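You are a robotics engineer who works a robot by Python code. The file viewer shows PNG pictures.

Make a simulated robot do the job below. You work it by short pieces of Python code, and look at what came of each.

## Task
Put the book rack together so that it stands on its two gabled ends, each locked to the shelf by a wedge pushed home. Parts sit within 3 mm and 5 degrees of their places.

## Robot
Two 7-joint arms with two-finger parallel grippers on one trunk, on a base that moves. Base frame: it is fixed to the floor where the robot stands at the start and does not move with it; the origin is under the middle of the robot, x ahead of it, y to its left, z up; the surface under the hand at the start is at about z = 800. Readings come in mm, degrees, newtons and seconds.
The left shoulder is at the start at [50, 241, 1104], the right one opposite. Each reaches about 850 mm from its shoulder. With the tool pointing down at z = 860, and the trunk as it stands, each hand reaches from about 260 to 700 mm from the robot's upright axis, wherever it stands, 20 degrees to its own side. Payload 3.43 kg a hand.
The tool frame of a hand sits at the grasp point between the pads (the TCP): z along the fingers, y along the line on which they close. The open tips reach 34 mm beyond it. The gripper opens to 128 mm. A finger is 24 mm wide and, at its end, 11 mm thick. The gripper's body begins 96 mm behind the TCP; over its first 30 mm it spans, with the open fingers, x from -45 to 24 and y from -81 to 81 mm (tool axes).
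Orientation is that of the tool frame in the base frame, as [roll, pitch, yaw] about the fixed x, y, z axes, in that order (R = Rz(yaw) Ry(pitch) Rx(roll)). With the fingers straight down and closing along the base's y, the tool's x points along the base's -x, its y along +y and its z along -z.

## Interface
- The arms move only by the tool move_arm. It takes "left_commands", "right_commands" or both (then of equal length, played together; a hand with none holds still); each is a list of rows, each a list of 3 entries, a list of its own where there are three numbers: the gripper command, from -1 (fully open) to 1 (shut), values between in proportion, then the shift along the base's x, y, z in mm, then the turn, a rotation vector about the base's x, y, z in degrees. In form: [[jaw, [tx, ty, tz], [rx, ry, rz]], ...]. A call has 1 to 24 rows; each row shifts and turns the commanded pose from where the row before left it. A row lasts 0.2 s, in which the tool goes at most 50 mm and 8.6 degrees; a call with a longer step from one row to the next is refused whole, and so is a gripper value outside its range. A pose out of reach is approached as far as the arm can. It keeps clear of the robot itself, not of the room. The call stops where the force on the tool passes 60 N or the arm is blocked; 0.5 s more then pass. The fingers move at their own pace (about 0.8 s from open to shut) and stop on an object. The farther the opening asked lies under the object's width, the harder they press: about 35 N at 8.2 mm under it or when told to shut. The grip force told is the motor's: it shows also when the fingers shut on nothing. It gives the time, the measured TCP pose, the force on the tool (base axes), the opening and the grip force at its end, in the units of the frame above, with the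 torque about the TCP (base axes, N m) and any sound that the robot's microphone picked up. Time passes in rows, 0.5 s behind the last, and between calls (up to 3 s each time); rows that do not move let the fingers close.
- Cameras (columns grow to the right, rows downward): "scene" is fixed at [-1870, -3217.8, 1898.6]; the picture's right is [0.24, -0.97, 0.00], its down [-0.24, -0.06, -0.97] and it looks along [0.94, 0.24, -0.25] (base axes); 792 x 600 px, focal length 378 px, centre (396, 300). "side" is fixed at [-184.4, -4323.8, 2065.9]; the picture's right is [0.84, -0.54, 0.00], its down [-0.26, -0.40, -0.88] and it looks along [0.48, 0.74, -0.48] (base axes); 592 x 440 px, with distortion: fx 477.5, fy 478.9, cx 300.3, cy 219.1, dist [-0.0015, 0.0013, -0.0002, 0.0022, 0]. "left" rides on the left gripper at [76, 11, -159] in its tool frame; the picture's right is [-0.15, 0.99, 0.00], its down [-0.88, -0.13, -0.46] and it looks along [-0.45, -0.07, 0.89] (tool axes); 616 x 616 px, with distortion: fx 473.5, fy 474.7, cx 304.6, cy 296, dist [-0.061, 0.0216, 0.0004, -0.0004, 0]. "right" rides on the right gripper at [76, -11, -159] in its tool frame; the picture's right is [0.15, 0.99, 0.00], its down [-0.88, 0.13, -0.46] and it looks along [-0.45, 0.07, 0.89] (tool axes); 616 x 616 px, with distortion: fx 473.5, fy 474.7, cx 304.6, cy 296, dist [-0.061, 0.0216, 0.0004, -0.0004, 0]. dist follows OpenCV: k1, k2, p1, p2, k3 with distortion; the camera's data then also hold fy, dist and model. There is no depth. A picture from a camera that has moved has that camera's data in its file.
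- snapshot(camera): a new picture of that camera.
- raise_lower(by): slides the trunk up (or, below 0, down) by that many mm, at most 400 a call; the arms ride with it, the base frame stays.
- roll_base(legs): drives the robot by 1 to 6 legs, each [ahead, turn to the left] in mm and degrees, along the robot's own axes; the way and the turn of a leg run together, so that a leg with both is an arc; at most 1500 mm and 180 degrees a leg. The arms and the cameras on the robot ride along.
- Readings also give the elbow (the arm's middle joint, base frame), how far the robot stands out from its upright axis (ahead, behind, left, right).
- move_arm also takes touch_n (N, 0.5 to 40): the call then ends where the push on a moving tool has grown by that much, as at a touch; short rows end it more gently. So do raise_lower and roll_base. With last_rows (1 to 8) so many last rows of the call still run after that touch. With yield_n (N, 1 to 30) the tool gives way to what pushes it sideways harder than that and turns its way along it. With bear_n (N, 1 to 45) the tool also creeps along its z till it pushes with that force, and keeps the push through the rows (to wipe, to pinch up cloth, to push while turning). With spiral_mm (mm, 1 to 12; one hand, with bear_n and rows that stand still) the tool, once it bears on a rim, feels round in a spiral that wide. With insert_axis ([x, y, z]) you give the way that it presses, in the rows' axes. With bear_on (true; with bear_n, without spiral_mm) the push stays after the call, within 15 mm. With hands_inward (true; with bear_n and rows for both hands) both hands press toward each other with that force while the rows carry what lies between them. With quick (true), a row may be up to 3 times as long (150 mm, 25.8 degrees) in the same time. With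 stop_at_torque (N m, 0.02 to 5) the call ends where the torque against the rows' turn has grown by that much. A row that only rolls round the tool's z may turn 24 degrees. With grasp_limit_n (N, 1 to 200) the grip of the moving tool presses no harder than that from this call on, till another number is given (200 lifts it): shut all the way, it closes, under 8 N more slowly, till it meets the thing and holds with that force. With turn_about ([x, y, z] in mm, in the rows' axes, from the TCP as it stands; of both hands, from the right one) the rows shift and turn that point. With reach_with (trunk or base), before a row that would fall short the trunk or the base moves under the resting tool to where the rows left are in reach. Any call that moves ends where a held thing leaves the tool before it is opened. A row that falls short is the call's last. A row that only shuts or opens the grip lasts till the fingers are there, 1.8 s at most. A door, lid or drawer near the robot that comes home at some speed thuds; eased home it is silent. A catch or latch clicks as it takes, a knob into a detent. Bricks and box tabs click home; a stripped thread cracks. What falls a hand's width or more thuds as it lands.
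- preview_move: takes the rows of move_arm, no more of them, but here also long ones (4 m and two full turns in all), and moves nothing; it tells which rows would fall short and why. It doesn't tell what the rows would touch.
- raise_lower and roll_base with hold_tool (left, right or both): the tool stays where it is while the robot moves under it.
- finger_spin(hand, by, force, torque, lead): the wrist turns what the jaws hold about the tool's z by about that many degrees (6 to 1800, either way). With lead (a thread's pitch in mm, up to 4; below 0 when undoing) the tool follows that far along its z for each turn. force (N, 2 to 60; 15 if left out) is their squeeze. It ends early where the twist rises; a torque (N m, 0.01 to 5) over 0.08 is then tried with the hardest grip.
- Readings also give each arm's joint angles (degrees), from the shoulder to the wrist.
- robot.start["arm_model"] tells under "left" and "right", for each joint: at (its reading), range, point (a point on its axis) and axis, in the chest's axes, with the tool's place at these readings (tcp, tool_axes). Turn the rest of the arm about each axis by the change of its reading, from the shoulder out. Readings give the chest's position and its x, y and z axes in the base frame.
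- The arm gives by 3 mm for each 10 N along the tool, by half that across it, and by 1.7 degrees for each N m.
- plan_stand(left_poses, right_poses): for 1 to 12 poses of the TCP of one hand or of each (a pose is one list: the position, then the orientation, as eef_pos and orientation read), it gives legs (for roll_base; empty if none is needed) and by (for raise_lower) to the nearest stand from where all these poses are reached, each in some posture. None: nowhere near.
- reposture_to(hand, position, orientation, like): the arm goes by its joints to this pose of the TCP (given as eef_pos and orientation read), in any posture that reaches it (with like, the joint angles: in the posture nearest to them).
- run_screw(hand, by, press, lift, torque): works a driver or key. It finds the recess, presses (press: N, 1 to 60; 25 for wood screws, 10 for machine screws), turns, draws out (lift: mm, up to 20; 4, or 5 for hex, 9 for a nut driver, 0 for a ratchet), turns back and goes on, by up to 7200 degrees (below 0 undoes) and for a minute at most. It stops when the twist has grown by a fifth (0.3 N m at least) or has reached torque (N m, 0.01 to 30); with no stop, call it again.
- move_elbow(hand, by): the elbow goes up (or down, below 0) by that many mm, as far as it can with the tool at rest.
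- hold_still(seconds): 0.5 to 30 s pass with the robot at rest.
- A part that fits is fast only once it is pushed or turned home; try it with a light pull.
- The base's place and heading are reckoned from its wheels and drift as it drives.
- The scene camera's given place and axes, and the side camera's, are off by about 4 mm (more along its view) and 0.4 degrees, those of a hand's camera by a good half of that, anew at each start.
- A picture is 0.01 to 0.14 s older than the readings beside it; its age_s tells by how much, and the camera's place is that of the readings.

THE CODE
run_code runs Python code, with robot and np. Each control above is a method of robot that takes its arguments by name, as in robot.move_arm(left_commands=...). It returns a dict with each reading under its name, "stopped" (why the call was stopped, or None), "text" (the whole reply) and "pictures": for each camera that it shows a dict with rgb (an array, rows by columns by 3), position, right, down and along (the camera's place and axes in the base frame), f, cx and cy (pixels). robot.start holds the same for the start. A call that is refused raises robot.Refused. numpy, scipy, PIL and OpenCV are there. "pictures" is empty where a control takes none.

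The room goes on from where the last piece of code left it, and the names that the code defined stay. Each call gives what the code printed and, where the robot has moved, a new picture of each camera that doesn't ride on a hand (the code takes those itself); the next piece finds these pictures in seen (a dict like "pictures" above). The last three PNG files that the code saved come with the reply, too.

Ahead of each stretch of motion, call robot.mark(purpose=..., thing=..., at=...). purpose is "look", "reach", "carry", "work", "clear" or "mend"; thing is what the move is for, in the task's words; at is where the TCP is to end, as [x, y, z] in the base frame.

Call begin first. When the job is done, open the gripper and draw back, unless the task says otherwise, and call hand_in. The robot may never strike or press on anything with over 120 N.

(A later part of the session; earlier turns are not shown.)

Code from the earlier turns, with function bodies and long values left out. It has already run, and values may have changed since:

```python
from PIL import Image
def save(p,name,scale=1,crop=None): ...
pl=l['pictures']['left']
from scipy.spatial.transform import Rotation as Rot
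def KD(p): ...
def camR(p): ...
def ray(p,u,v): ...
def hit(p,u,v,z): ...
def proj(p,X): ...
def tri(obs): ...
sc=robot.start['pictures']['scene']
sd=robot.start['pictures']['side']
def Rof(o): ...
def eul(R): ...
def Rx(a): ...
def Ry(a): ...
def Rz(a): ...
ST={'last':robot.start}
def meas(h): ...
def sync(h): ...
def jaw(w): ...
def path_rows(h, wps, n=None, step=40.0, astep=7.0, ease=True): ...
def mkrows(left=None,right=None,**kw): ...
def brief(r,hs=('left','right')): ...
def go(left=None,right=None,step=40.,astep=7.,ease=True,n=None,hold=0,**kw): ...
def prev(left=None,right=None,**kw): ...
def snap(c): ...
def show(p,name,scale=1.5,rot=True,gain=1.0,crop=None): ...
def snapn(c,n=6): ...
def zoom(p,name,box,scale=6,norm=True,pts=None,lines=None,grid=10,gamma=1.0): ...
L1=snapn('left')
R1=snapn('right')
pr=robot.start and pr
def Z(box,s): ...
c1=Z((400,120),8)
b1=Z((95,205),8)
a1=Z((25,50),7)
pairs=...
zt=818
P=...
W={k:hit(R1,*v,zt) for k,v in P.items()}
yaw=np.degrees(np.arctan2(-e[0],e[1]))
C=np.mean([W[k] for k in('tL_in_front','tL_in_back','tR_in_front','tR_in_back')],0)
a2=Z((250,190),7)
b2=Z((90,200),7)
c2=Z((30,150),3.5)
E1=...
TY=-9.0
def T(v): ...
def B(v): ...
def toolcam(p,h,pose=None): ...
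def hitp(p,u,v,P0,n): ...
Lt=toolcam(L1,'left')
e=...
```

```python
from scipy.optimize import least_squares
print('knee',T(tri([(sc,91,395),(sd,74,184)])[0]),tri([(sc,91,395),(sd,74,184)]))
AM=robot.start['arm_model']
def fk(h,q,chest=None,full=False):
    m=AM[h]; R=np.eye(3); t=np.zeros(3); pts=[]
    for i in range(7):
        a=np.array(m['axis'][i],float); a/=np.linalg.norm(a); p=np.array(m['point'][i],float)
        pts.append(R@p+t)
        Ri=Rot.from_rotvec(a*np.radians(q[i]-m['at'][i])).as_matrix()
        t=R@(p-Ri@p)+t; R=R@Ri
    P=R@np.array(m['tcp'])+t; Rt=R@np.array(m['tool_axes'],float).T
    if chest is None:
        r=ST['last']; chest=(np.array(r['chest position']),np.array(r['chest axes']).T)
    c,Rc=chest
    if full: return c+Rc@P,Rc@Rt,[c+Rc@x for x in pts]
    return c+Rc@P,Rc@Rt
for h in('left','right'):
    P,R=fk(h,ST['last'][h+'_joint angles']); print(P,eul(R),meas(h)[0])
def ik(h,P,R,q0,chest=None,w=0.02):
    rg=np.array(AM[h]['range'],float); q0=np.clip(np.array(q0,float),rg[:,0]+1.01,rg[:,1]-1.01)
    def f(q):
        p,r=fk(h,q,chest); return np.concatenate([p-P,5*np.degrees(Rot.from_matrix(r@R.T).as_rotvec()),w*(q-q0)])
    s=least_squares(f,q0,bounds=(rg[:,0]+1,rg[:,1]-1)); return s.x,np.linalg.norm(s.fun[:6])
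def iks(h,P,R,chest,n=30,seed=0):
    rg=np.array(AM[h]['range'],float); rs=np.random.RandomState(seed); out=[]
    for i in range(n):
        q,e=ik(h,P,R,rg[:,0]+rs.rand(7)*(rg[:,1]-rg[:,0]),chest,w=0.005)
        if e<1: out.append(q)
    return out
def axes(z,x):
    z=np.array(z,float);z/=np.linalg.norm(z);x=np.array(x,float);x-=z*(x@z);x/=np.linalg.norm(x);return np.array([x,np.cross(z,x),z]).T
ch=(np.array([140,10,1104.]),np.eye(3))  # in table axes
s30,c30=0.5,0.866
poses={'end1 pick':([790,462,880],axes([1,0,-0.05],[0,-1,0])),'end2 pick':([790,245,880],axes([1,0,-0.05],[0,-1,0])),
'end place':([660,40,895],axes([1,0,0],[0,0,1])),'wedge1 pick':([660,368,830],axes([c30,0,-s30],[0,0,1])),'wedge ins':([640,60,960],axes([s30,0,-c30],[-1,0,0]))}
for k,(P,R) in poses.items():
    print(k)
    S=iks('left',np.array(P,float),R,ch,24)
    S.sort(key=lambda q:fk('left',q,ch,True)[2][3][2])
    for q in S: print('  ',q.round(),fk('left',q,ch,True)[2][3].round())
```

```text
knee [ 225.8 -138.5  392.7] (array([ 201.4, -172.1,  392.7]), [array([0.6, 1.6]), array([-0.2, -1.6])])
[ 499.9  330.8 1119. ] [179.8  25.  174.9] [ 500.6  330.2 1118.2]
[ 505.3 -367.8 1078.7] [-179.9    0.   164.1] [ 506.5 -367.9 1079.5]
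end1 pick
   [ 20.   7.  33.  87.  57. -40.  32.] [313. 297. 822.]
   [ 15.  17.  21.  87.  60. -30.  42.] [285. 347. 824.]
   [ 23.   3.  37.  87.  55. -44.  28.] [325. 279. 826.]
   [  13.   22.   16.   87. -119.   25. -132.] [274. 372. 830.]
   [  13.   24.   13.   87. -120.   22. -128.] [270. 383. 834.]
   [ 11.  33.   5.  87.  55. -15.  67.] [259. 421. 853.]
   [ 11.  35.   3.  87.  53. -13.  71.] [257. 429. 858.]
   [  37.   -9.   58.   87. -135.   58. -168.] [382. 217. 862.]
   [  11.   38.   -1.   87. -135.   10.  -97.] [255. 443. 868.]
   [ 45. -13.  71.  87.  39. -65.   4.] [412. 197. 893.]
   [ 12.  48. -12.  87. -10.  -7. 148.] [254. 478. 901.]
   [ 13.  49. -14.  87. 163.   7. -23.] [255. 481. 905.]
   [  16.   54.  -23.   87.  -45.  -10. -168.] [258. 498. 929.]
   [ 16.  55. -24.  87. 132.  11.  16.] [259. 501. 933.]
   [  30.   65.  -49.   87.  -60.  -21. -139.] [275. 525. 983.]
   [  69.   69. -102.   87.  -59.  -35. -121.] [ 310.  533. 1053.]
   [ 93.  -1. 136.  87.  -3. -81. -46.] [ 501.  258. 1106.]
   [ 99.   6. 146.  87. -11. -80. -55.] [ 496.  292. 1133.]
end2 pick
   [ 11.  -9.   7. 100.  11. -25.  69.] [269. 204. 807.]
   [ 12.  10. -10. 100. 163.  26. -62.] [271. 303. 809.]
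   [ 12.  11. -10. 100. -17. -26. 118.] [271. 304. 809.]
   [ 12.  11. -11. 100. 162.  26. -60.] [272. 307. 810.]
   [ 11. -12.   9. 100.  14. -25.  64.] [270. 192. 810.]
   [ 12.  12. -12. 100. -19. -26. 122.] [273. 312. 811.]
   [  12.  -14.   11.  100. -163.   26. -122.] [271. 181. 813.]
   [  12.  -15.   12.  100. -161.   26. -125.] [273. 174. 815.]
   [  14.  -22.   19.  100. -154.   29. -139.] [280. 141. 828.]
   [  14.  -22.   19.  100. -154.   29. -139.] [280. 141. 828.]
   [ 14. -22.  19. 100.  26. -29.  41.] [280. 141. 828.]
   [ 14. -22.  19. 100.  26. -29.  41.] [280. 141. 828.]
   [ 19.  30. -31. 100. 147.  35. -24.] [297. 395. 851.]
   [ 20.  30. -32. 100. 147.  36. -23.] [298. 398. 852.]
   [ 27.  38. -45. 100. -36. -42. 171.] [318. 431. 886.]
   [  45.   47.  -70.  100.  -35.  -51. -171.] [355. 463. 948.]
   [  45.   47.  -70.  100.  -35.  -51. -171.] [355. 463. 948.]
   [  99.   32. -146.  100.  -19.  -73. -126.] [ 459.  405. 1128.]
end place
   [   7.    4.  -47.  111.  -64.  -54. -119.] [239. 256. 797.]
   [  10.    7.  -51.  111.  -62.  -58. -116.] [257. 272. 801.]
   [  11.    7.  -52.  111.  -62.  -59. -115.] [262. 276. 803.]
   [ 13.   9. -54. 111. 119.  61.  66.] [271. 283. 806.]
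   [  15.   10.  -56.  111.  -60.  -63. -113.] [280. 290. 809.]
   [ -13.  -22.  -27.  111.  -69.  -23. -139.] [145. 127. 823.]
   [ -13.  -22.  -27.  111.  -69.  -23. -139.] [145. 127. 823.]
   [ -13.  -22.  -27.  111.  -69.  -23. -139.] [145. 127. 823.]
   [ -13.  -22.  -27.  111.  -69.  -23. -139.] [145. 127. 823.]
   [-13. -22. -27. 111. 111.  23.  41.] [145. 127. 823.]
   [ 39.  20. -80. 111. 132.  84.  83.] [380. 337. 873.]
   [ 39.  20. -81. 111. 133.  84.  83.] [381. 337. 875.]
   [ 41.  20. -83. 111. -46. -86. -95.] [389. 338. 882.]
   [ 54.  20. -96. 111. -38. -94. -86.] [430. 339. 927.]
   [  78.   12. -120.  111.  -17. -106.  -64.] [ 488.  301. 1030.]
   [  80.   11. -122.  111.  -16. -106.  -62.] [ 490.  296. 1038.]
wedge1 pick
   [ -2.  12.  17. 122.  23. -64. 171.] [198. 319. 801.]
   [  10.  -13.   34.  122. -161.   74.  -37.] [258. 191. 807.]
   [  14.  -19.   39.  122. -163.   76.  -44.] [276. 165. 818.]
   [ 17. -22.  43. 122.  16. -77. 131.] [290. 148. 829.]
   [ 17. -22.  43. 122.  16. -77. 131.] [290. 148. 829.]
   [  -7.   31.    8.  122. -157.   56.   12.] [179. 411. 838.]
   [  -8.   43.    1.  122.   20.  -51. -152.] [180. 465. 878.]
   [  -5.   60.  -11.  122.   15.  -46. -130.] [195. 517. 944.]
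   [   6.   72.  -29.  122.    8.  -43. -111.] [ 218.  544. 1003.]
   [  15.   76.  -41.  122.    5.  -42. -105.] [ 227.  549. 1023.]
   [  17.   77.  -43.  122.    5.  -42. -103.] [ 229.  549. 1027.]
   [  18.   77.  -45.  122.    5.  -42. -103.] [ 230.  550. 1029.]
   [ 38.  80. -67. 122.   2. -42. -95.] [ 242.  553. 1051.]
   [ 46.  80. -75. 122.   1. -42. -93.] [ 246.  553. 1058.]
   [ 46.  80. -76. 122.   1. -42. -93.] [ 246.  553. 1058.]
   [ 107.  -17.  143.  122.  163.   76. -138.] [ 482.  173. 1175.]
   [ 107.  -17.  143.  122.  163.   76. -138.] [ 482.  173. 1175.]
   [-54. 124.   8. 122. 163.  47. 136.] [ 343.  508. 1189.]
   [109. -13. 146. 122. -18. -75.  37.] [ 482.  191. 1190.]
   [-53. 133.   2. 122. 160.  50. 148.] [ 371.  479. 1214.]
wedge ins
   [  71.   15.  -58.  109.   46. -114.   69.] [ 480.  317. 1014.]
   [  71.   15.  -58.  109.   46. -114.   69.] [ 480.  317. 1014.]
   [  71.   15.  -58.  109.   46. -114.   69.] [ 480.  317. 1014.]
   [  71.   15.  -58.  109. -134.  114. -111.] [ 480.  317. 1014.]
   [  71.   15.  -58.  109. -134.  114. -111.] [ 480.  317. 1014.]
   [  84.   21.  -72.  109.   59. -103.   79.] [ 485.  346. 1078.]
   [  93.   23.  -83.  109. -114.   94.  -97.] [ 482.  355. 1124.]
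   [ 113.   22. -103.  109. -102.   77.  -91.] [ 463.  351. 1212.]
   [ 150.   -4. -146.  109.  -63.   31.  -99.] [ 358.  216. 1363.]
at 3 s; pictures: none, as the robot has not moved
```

```python
robot.mark(purpose='reach',thing='parts of the book rack (roll up to the table)',at=[655,240,1120])
r=robot.roll_base(legs=[[110,-9]]); ST['last']=r; brief(r); print(r['robot x, y, heading'],r['chest position'],r['chest axes'])
sync('left');sync('right')
L2=snapn('left');R2=snapn('right')
zoom(L2,'a.png',(0,0,616,420),2.4,norm=85,grid=20)
zoom(R2,'b.png',(0,0,616,420),2.4,norm=99,grid=20)
```

```text
t 4.7 stopped: None
  left [656.7, 240.0, 1119.9] [179.9, 25.0, 165.9] F [0.0, -1.0, 0.3] T [0.02, 0.02, 0.02] open 128.0 grip 0.0 q [159.1, -19.3, 140.2, 98.1, 48.5, 62.0, 126.8]
  right [554.5, -451.1, 1079.8] [-179.9, 0.2, 155.0] F [-0.6, 0.0, 0.2] T [0.03, 0.0, -0.03] open 128.2 grip 0.1 q [121.9, 49.0, -101.7, 72.0, -74.2, 108.1, -140.7]
[111.4, -7.0, -9.1] [112.0, -9.8, 1104.1] [[0.9878, -0.156, -0.0003], [0.156, 0.9878, 0.0002], [0.0002, -0.0002, 1.0]]
at 5 s; pictures: scene, side, a.png, b.png
```

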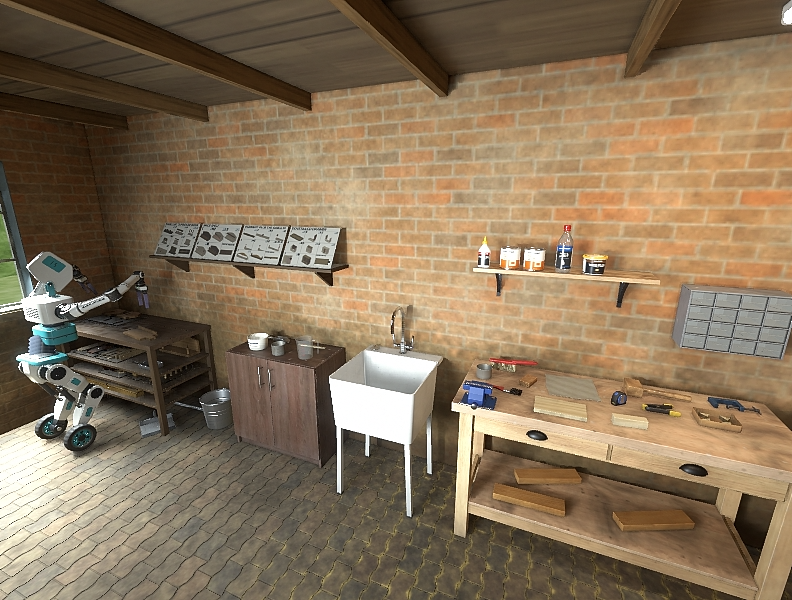

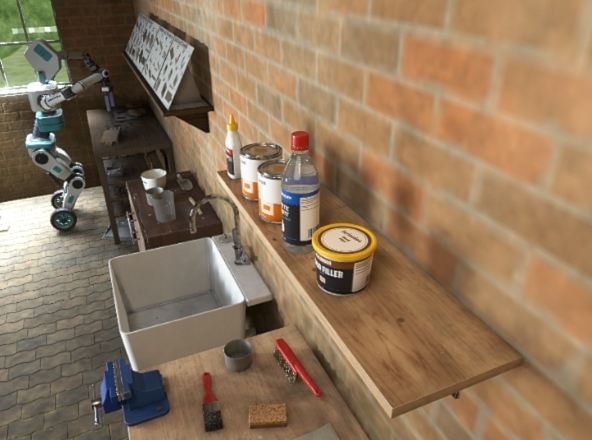

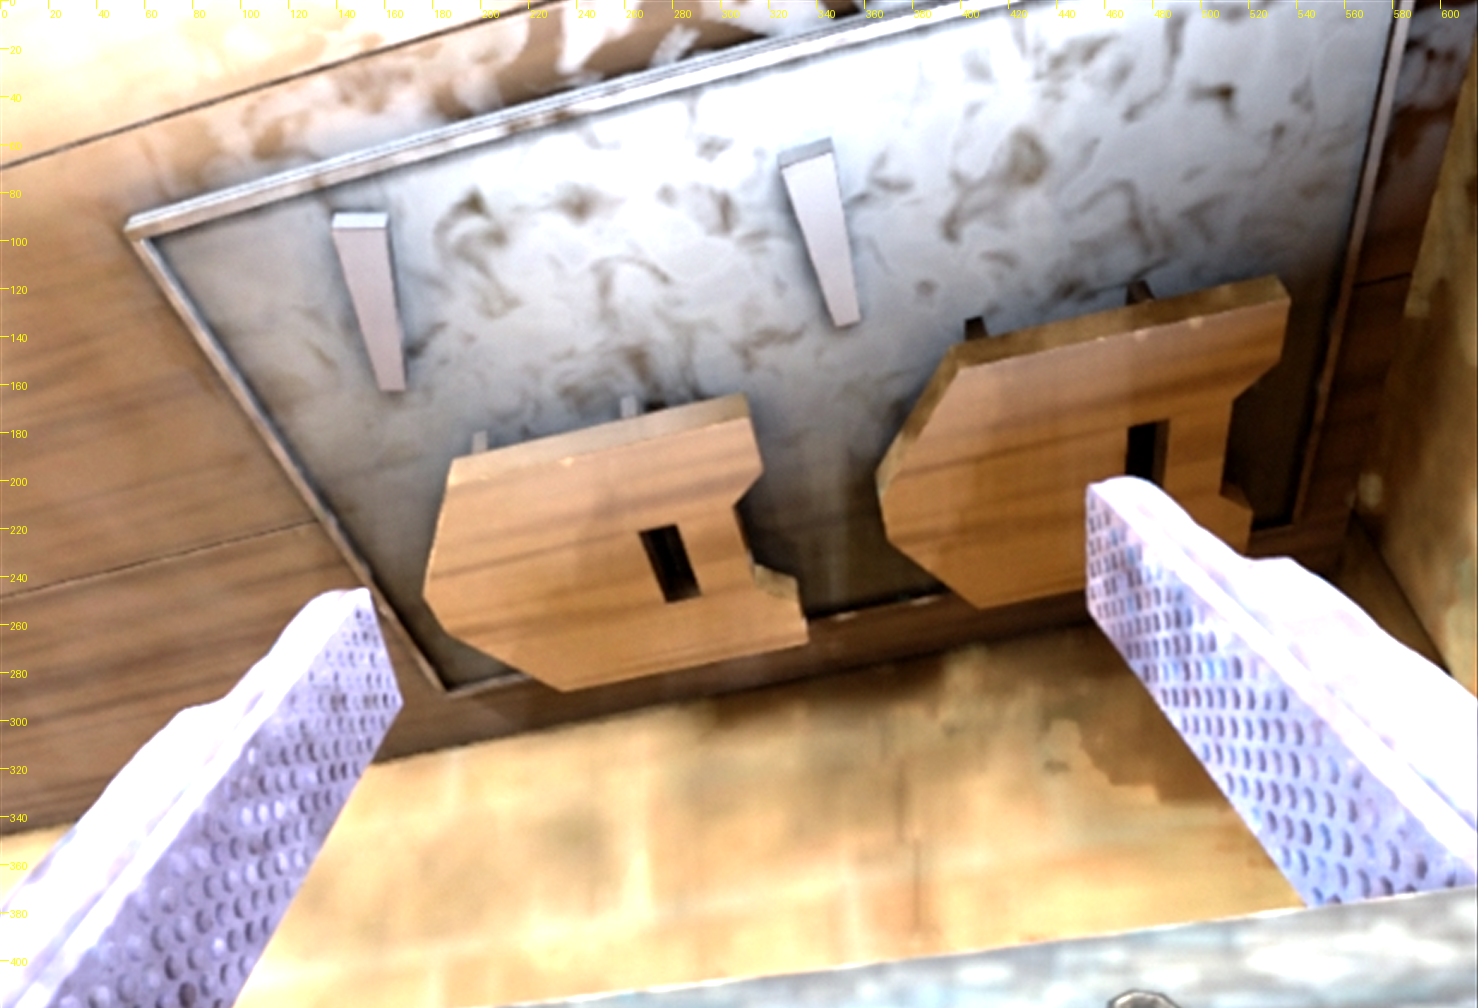

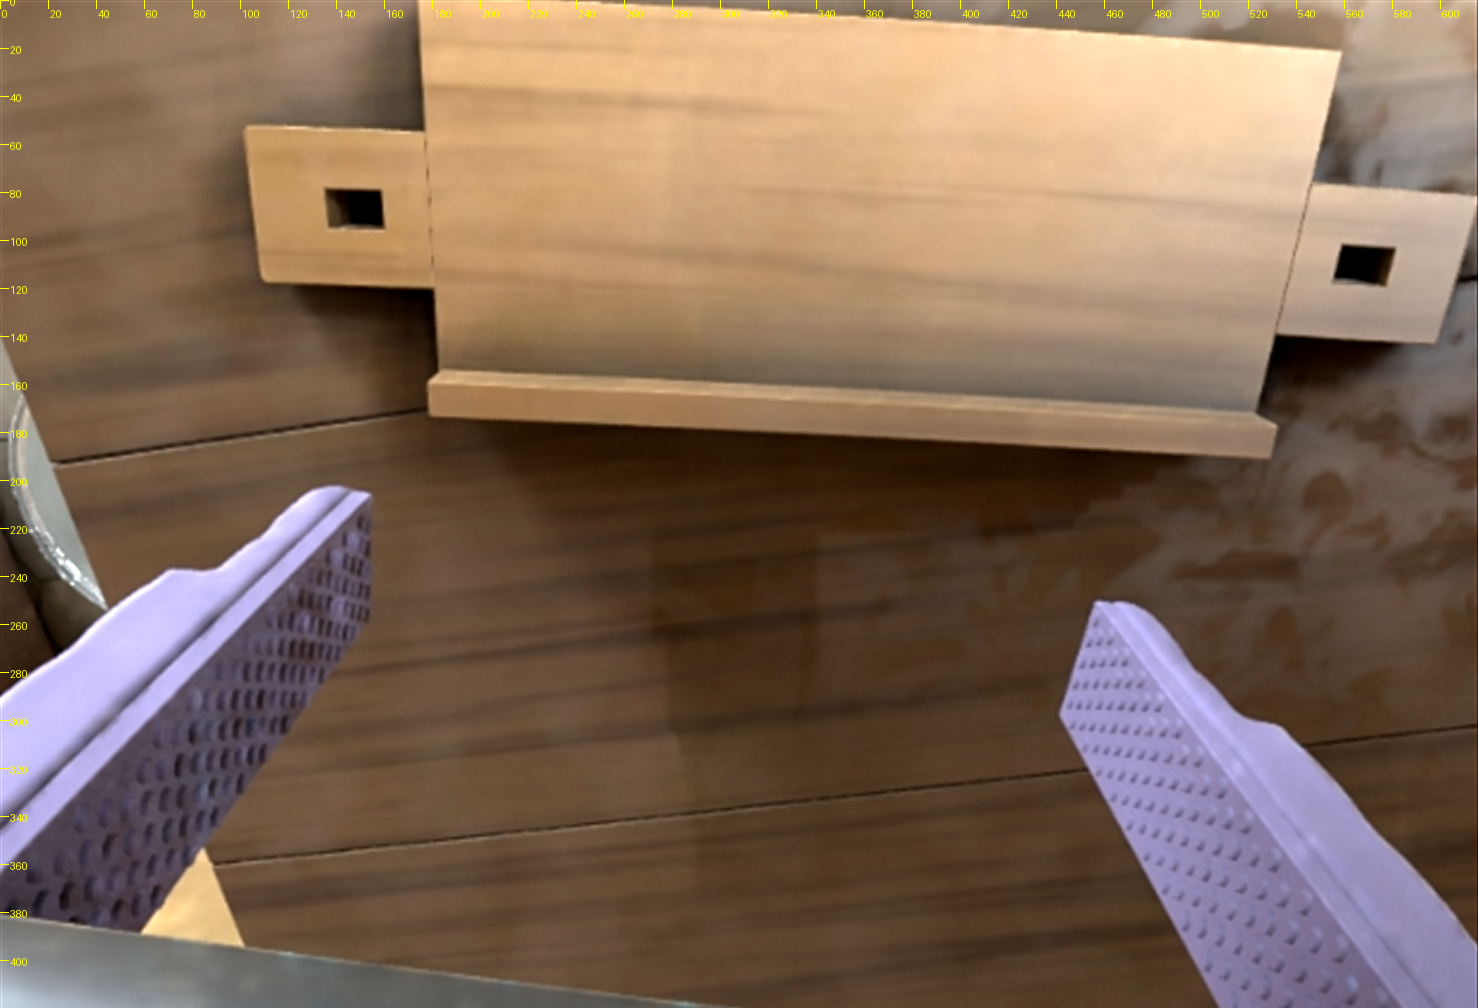

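```python
zoom(L2,'a.png',(165,150,345,295),8,norm=99)
zoom(L2,'b.png',(310,45,550,260),6,norm=93)
zoom(L2,'c.png',(40,70,200,175),9,norm=99.5)
```

```text
at 5 s; pictures: a.png, b.png, c.png
```

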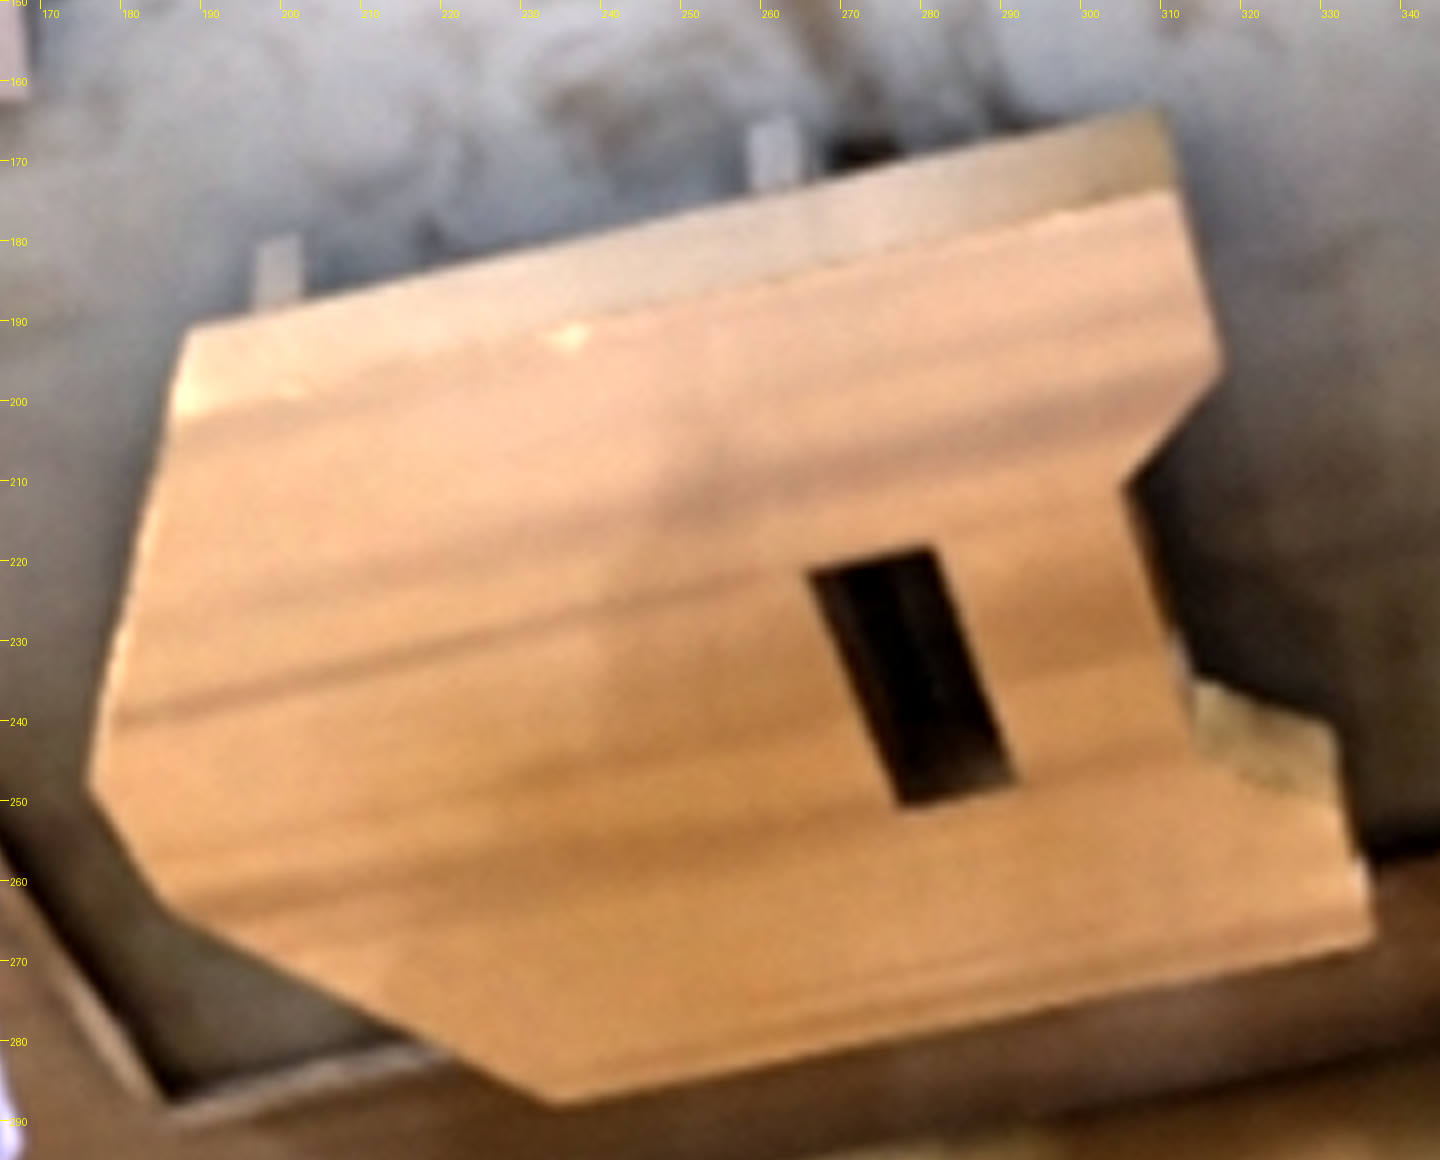

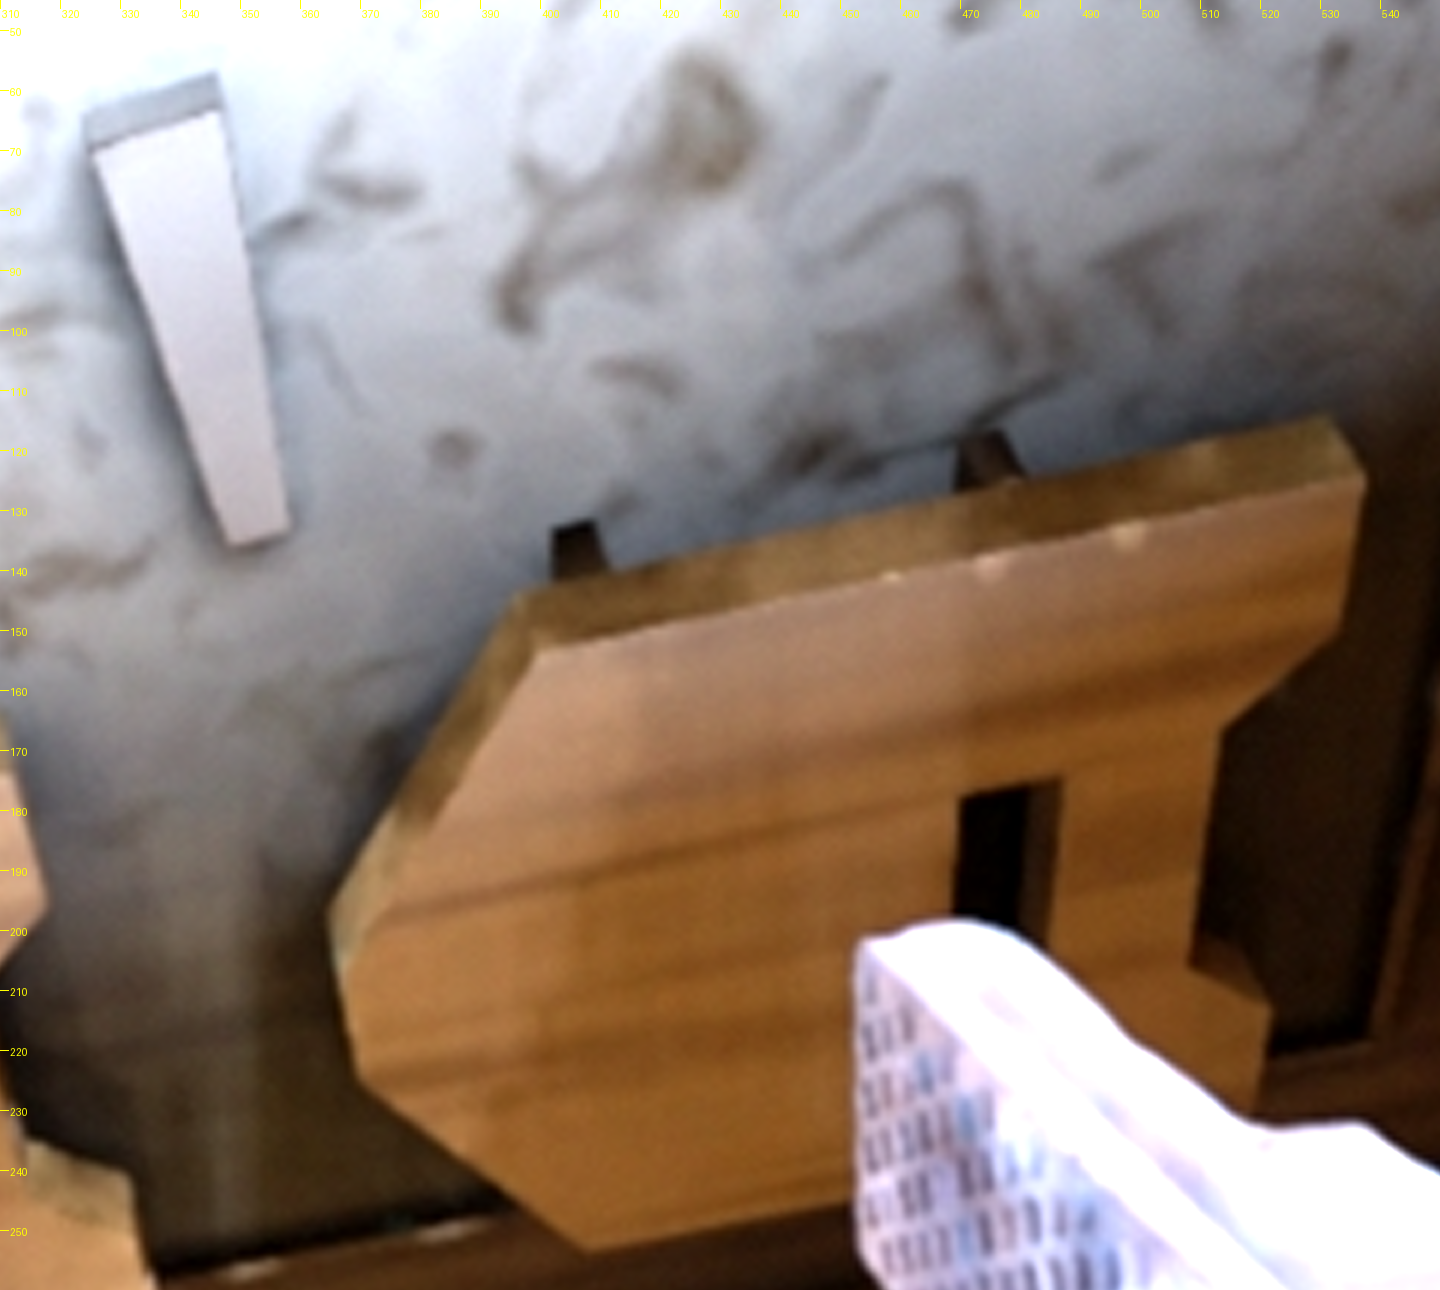

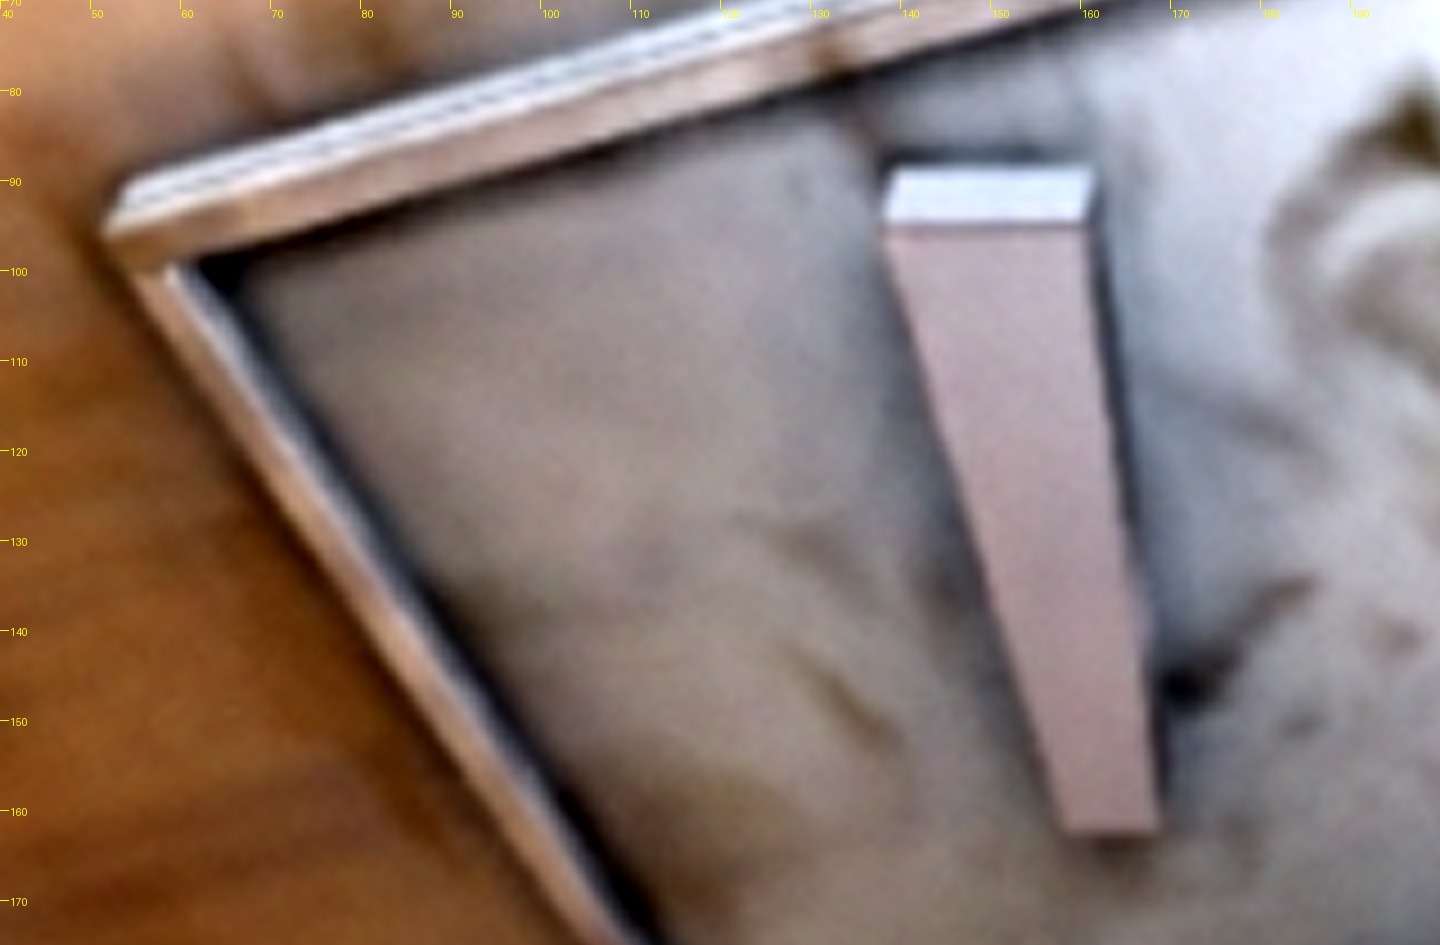

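```python
a3=Z((165,150),8); b3=Z((310,45),6); c3=Z((40,70),9)
E1b={'eave_f':(538,652),'foot_f_out':(1366,480),'foot_f_in':(1341,630),'notch_f':(1222,733),'notch_b':(1188,964),'foot_b_in':(1272,1010),'eave_b':(592,1252),'top_b':(359,1079),'top_f':(343,972),'s1':(959,796),'s2':(1064,776)}
for k,v in E1b.items():
    X,e=tri([(L1,*a2(*E1[k])),(L2,*b3(*v))]); print(k,T(X),e)
for k,a,b in [('bat1a',(505,492),(551,528)),('bat1b',(543,490),(594,520)),('bat2a',(870,457),(960,436)),('bat2b',(905,455),(1002,429)),('botfoot',(1180,491),(1327,416)),('boteave',(457,566),(517,598)),('w1',(103,210),(92,152)),('w2',(222,195),(221,110)),('w3',(262,480),(291,530)),('w4',(200,490),(228,548)),('w1b',(103,166),(84,118)),('w2b',(220,149),(217,71))]:
    X,e=tri([(L1,*a2(*a)),(L2,*b3(*b))]); print(k,T(X),e)
E2={'eave_f':(172,420),'foot_f_out':(1177,187),'foot_f_in':(1224,366),'notch_f':(1121,485),'notch_b':(1195,752),'foot_b_in':(1340,808),'foot_b_out':(1377,938),'eave_b':(556,1106),'top_b':(166,910),'top_f':(89,790),'s1':(806,571),'s2':(934,544),'s3':(1021,785),'s4':(899,811)}
for z in(840,):
    print({k:T(hit(L2,*a3(*v),z))[:2] for k,v in E2.items()})
    print({k:T(hit(L2,*b3(*v),z))[:2] for k,v in E1b.items()})
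print('batt2',[T(hit(L2,*a3(*v),804)) for v in[(257,243),(302,233),(750,125),(797,115)]])
for nm,f,qs in(('w1',b3,[(92,152),(221,110),(291,530),(228,548)]),('w2',c3,[(882,228),(1088,226),(1159,832),(1063,832)])):
    Q=np.array([T(hit(L2,*f(*q),816)) for q in qs]); print(nm,Q)
    for i in range(4):
        d=Q[(i+1)%4]-Q[i]; print('   len %.1f ang %.1f'%(np.linalg.norm(d),np.degrees(np.arctan2(d[1],d[0]))))
```

```text
eave_f [774.7 415.6 841.1] [array([1.1, 0.4]), array([-1.6, -0.3])]
foot_f_out [775.6 550.6 841.2] [array([0.8, 0.4]), array([-1.1, -0.4])]
foot_f_in [807.7 552.4 837.9] [array([0.8, 0.4]), array([-1.1, -0.4])]
notch_f [819.9 531.9 843.8] [array([0.6, 0.3]), array([-0.9, -0.3])]
notch_b [874.1 532.1 844. ] [array([0.4, 0.2]), array([-0.6, -0.2])]
foot_b_in [894.7 551.1 839.9] [array([0.8, 0.5]), array([-1.1, -0.5])]
eave_b [920.8 416.4 844.7] [array([0.9, 0.4]), array([-1.2, -0.3])]
top_b [862.9 375.7 841.5] [array([0.8, 0.2]), array([-1. , -0.2])]
top_f [832.4 375.8 844.7] [array([0.8, 0.2]), array([-1.1, -0.2])]
s1 [822.8 486.9 842.9] [array([0.6, 0.3]), array([-0.9, -0.3])]
s2 [824.7 505.9 841.1] [array([0.6, 0.3]), array([-0.9, -0.3])]
bat1a [775.7 424.9 807.1] [array([0.7, 0.2]), array([-1. , -0.2])]
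bat1b [775.7 432.2 807.6] [array([0.8, 0.3]), array([-1.1, -0.2])]
bat2a [775.  494.9 807.4] [array([0.8, 0.3]), array([-1.1, -0.3])]
bat2b [775.1 501.7 807.7] [array([0.9, 0.4]), array([-1.3, -0.3])]
botfoot [776.1 551.4 822. ] [array([0.8, 0.4]), array([-1.1, -0.3])]
boteave [774.  414.8 826.5] [array([1.2, 0.4]), array([-1.6, -0.3])]
w1 [686.1 359.6 816.5] [array([1.2, 0.2]), array([-1.6, -0.1])]
w2 [684.  379.7 817.8] [array([1. , 0.2]), array([-1.3, -0.1])]
w3 [761.1 380.  812.1] [array([1.2, 0.3]), array([-1.6, -0.2])]
w4 [760.5 368.7 813.9] [array([1.4, 0.3]), array([-1.9, -0.2])]
w1b [686.3 359.6 805.3] [array([1. , 0.2]), array([-1.4, -0.1])]
w2b [682.8 380.2 807.8] [array([1.3, 0.3]), array([-1.7, -0.1])]
{'eave_f': array([777.4, 191.3]), 'foot_f_out': array([776.7, 327.8]), 'foot_f_in': array([807. , 327.8]), 'notch_f': array([823.6, 310. ]), 'notch_b': array([877.5, 309.1]), 'foot_b_in': array([895.5, 327.8]), 'foot_b_out': array([926.4, 328.3]), 'eave_b': array([927.8, 192.2]), 'top_b': array([866. , 151.5]), 'top_f': array([838.7, 151.5]), 's1': array([826.9, 264.1]), 's2': array([827. , 282.5]), 's3': array([876.9, 282.7]), 's4': array([877.1, 263.8])}
{'eave_f': array([776.2, 417.2]), 'foot_f_out': array([777.3, 552.4]), 'foot_f_in': array([806.8, 552.6]), 'notch_f': array([824. , 534.6]), 'notch_b': array([878.7, 534.5]), 'foot_b_in': array([895.6, 552.5]), 'eave_b': array([927.2, 418.4]), 'top_b': array([864.9, 376.9]), 'top_f': array([837.2, 377.1]), 's1': array([826. , 488.8]), 's2': array([826.4, 507.3])}
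batt2 [array([778.9, 199.6, 804. ]), array([779. , 206.2, 804. ]), array([778.6, 270.8, 804. ]), array([778.7, 277.4, 804. ])]
w1 [[686.8 361.  816. ]
 [685.3 380.9 816. ]
 [759.1 381.4 816. ]
 [759.8 370.5 816. ]]
   len 20.0 ang 94.4
   len 73.8 ang 0.4
   len 10.9 ang -86.3
   len 73.6 ang -172.6
w2 [[665.4 189.8 816. ]
 [670.8 209.9 816. ]
 [740.9 185.1 816. ]
 [737.9 174.6 816. ]]
   len 20.8 ang 75.0
   len 74.4 ang -19.5
   len 10.9 ang -106.0
   len 74.1 ang 168.2
at 5 s; pictures: none, as the robot has not moved
```

```python
np.set_printoptions(precision=2,suppress=True)
for h,p in(('left',L2),('right',R2)):
    q=toolcam(p,h); print(h,q['position'],q['right']*100,q['down']*100,q['along']*100)
    q=toolcam(p,h,fk(h,ST['last'][h+'_joint angles'])); print(' fk',q['position'],q['right']*100,q['along']*100)
q=toolcam(pl,'left',(np.array(robot.start['left_eef_pos']),Rof(robot.start['left_orientation'])));print(q['position'],q['along']*100)
q=toolcam(R1,'right',(np.array([506.5, -367.9, 1079.5]),Rof([-180.0, 0.1, 164.0])));print(q['position'],q['along']*100)
def pair(p,name,b1,b2,s=9):
    zoom(p,'t1.png',b1,s);zoom(p,'t2.png',b2,s)
    A=Image.open('t1.png');Bb=Image.open('t2.png');im=Image.new('RGB',(A.width+Bb.width,max(A.height,Bb.height)));im.paste(A,(0,0));im.paste(Bb,(A.width,0));im.save(name)
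    import os; os.remove('t1.png');os.remove('t2.png')
pair(L1,'a.png',(100,230,180,330),(440,190,520,290))
pair(R2,'b.png',(90,190,170,290),(430,235,510,335))
```

```text
left [  75.83   10.17 -159.91] [-14.69  98.92  -0.07] [-88.03 -13.11 -45.6 ] [-45.12  -6.63  89.  ]
 fk [  76.44   10.92 -160.93] [-14.65  98.93   0.02] [-45.12  -6.7   89.  ]
right [  77.02  -11.62 -158.05] [14.95 98.88 -0.11] [-87.96  13.25 -45.69] [-45.15   6.93  88.96]
 fk [  76.97  -10.38 -158.61] [14.77 98.91  0.  ] [-44.98   6.72  89.06]
[  78.7     9.52 -160.52] [-45.1   -6.26  89.03]
[  78.12  -12.49 -159.44] [-45.17   6.57  88.98]
at 5 s; pictures: a.png, b.png
```

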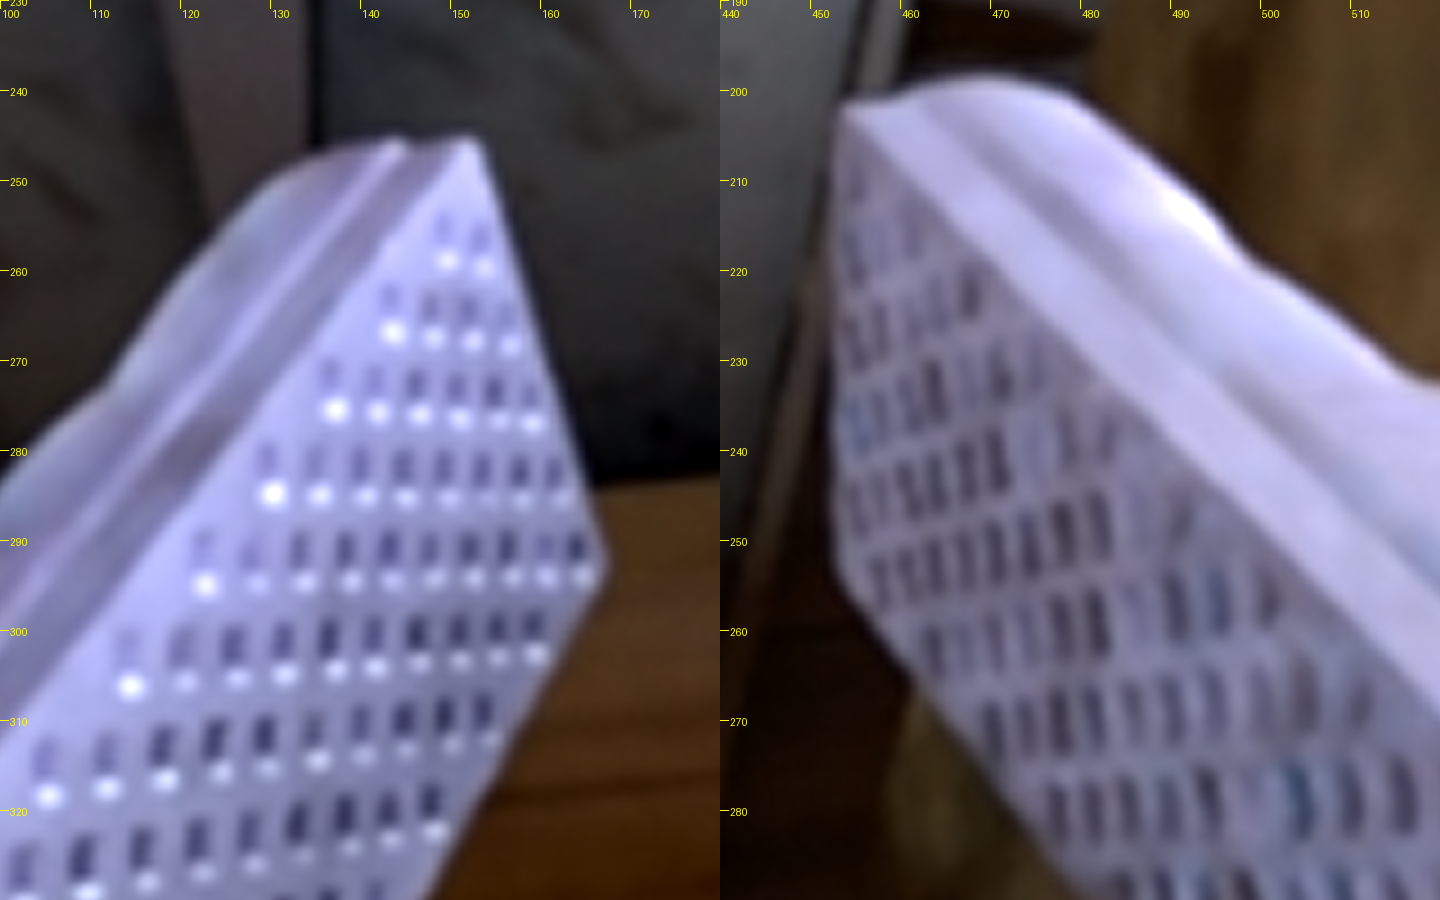

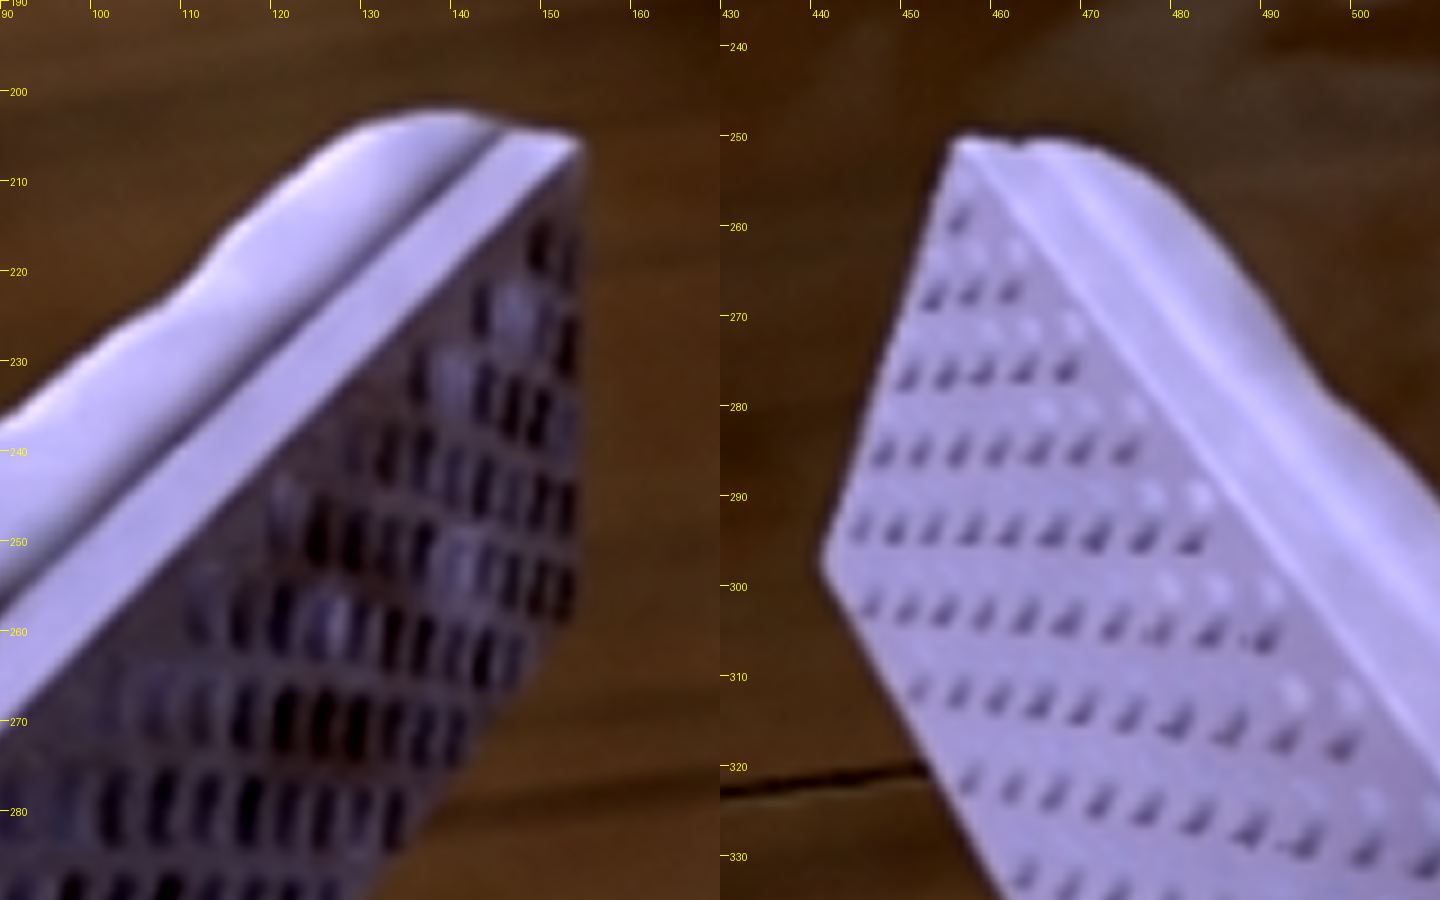

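```python
def mk(pos,Rm,like):
    q={k:like[k] for k in('f','fy','cx','cy','dist','rgb') if k in like}; q['position']=np.array(pos,float); q['right'],q['down'],q['along']=Rm.T; return q
NOM={'left':(np.array([76.2,10.6,-159.4]),axes([-0.4508,-0.0668,0.8902],[-0.1468,0.9892,0])),'right':(np.array([76.2,-10.8,-159.]),axes([-0.4508,0.0668,0.8902],[0.1468,0.9892,0]))}
OBS={'left':[(153.3,245.3),(167.6,292.6),(453.2,201.2),(452.5,254)],'right':[(155,205.3),(153.8,258.3),(455.8,250.2),(441,298)]}
MOUNT={}
for h in('left','right'):
    p0,R0=NOM[h]
    def res(x):
        c=mk(p0+x[:3],Rot.from_rotvec(np.radians(x[3:6])).as_matrix()@R0,L1)
        w=12+x[6]; X=[[w,-64,34],[-w,-64,34],[w,64,34],[-w,64,34]]
        return np.concatenate([(proj(c,X)-np.array(OBS[h])).ravel()/0.4,x[:3]/1.6,x[3:6]/0.2,[x[6]/1.0]])
    s=least_squares(res,np.zeros(7)); print(h,s.x,s.fun[:8]*0.4)
    MOUNT[h]=(p0+s.x[:3],Rot.from_rotvec(np.radians(s.x[3:6])).as_matrix()@R0)
```

```text
left [-1.9   0.43  2.77 -0.1  -0.07  0.06 -0.31] [-0.22 -0.46  0.35  0.23 -0.67  0.51  0.6  -0.28]
right [-0.94 -0.3   4.16  0.1   0.06 -0.25 -0.24] [-0.18  0.34  0.34 -0.17  0.09 -0.34 -0.26  0.13]
at 5 s; pictures: none, as the robot has not moved
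```

```python
def res(x):
    out=[]
    for k,h in enumerate(('left','right')):
        p0,R0=NOM[h]; y=x[6*k:6*k+6]
        c=mk(p0+y[:3],Rot.from_rotvec(np.radians(y[3:6])).as_matrix()@R0,L1)
        w=12+x[12]; g=64+x[13]; z=34+x[14]; X=[[w,-g,z],[-w,-g,z],[w,g,z],[-w,g,z]]
        out+=[(proj(c,X)-np.array(OBS[h])).ravel()/0.4,y[:3]/1.4,y[3:6]/0.18]
    return np.concatenate(out+[x[12:]/[1,1,2]])
s=least_squares(res,np.zeros(15)); print(s.x)
for k,h in enumerate(('left','right')):
    y=s.x[6*k:6*k+6]; MOUNT[h]=(NOM[h][0]+y[:3],Rot.from_rotvec(np.radians(y[3:6])).as_matrix()@NOM[h][1])
RT=Rz(TY)
def best(h,p=None):
    # tool pose: mean of reading, joint model and (if given) the camera's reported place
    P1,R1_=meas(h); P2,R2_=fk(h,ST['last'][h+'_joint angles'])
    Ps=[P1,P2];Rs=[R1_,R2_]
    if p is not None:
        Rc=camR(p)@NOM[h][1].T; Rs.append(Rc)
    R=Rot.from_matrix(np.array(Rs)).mean().as_matrix()
    if p is not None: Ps.append(np.array(p['position'])-R@NOM[h][0])
    return np.mean(Ps,0),R
def cam(h,n=5):
    p=snapn(h,n); P,R=best(h,p)
    q=mk(P+R@MOUNT[h][0],R@MOUNT[h][1],p); q['tcp']=P; q['R']=R; return q
def intool(q,h): return mk(MOUNT[h][0],MOUNT[h][1],q)
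def intab(q): return mk(T(q['position']),RT.T@camR(q),q)
L3=cam('left');R3=cam('right')
np.set_printoptions(precision=1,suppress=True)
ch=(T(ST['last']['chest position'])+[0,0,100],np.eye(3)); print(ch)
q0=np.array(ST['last']['left_joint angles'])
Ppre=np.array([640,462,1000.]);Rpre=axes([1,0,-0.35],[0,-1,0])
for like in([20,45,-25,100,-30,-30,-150],[40,60,-55,100,-30,-30,-130],[20,45,-25,100,150,30,30]):
    q1,e=ik('left',Ppre,Rpre,like,ch); print(q1,e,fk('left',q1,ch,True)[2][3])
q1,e=ik('left',Ppre,Rpre,[40,60,-55,100,-30,-30,-130],ch)
for f in np.linspace(0,1,11):
    P,R,pts=fk('left',q0+f*(q1-q0),ch,True); print(round(f,1),P,R[:,2],pts[3],pts[5])
```

```text
[-0.83  0.62 -0.53 -0.09 -0.09  0.06  0.09 -0.46  0.89  0.09  0.06 -0.24
 -0.12  0.9  -0.74]
(array([ 112.2,    7.8, 1204.1]), array([[1., 0., 0.],
       [0., 1., 0.],
       [0., 0., 1.]]))
[  10.4   95.9  -40.   116.4  -24.7  -25.5 -152.9] 0.007141451311825231 [ 173.9  558.7 1225.6]
[  30.9   94.3  -58.8  116.4  -21.3  -24.6 -158.2] 0.01386282198002883 [ 167.9  559.4 1214.8]
[ 10.4  95.9 -40.  116.5 155.3  25.6  27.1] 0.007144675621340986 [ 173.9  558.7 1225.6]
0.0 [ 612.1  338.8 1219.3] [ 0.4 -0.  -0.9] [ 282.4  158.6 1475.8] [ 512.7  347.1 1433.2]
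0.1 [ 520.6  541.1 1152.3] [ 0.2  0.2 -0.9] [ 342.3  223.3 1455.8] [ 469.9  483.3 1375.4]
0.2 [ 336.3  684.  1128.8] [-0.2  0.5 -0.9] [ 388.4  287.2 1413.5] [ 382.5  577.  1334. ]
0.3 [ 128.5  734.3 1201.4] [-0.7  0.5 -0.6] [ 414.   347.2 1357.1] [ 282.4  616.7 1336.1]
0.4 [  -6.1  690.8 1367.6] [-0.9  0.4 -0.1] [ 416.7  401.3 1296.3] [ 213.1  604.9 1382.8]
0.5 [   4.1  583.4 1562.3] [-0.9  0.1  0.5] [ 397.9  448.1 1240. ] [ 207.7  556.7 1445.9]
0.6 [ 163.2  459.8 1689.5] [-0.5 -0.1  0.9] [ 361.4  487.2 1195.7] [ 269.9  495.2 1481.9]
0.7 [ 402.1  367.4 1675.4] [ 0.1 -0.3  0.9] [ 313.   518.2 1168.8] [ 369.6  443.6 1454.4]
0.8 [ 613.5  336.8 1509.9] [ 0.7 -0.3  0.7] [ 259.5  541.1 1162.6] [ 455.3  419.2 1355.4]
0.9 [ 704.9  374.  1251.8] [ 1.  -0.2  0.2] [ 208.4  555.1 1178.4] [ 478.5  427.6 1212.3]
1.0 [ 640.  462. 1000.] [ 0.9 -0.  -0.3] [ 167.9  559.4 1214.8] [ 417.2  462.  1078. ]
at 5 s; pictures: none, as the robot has not moved
```

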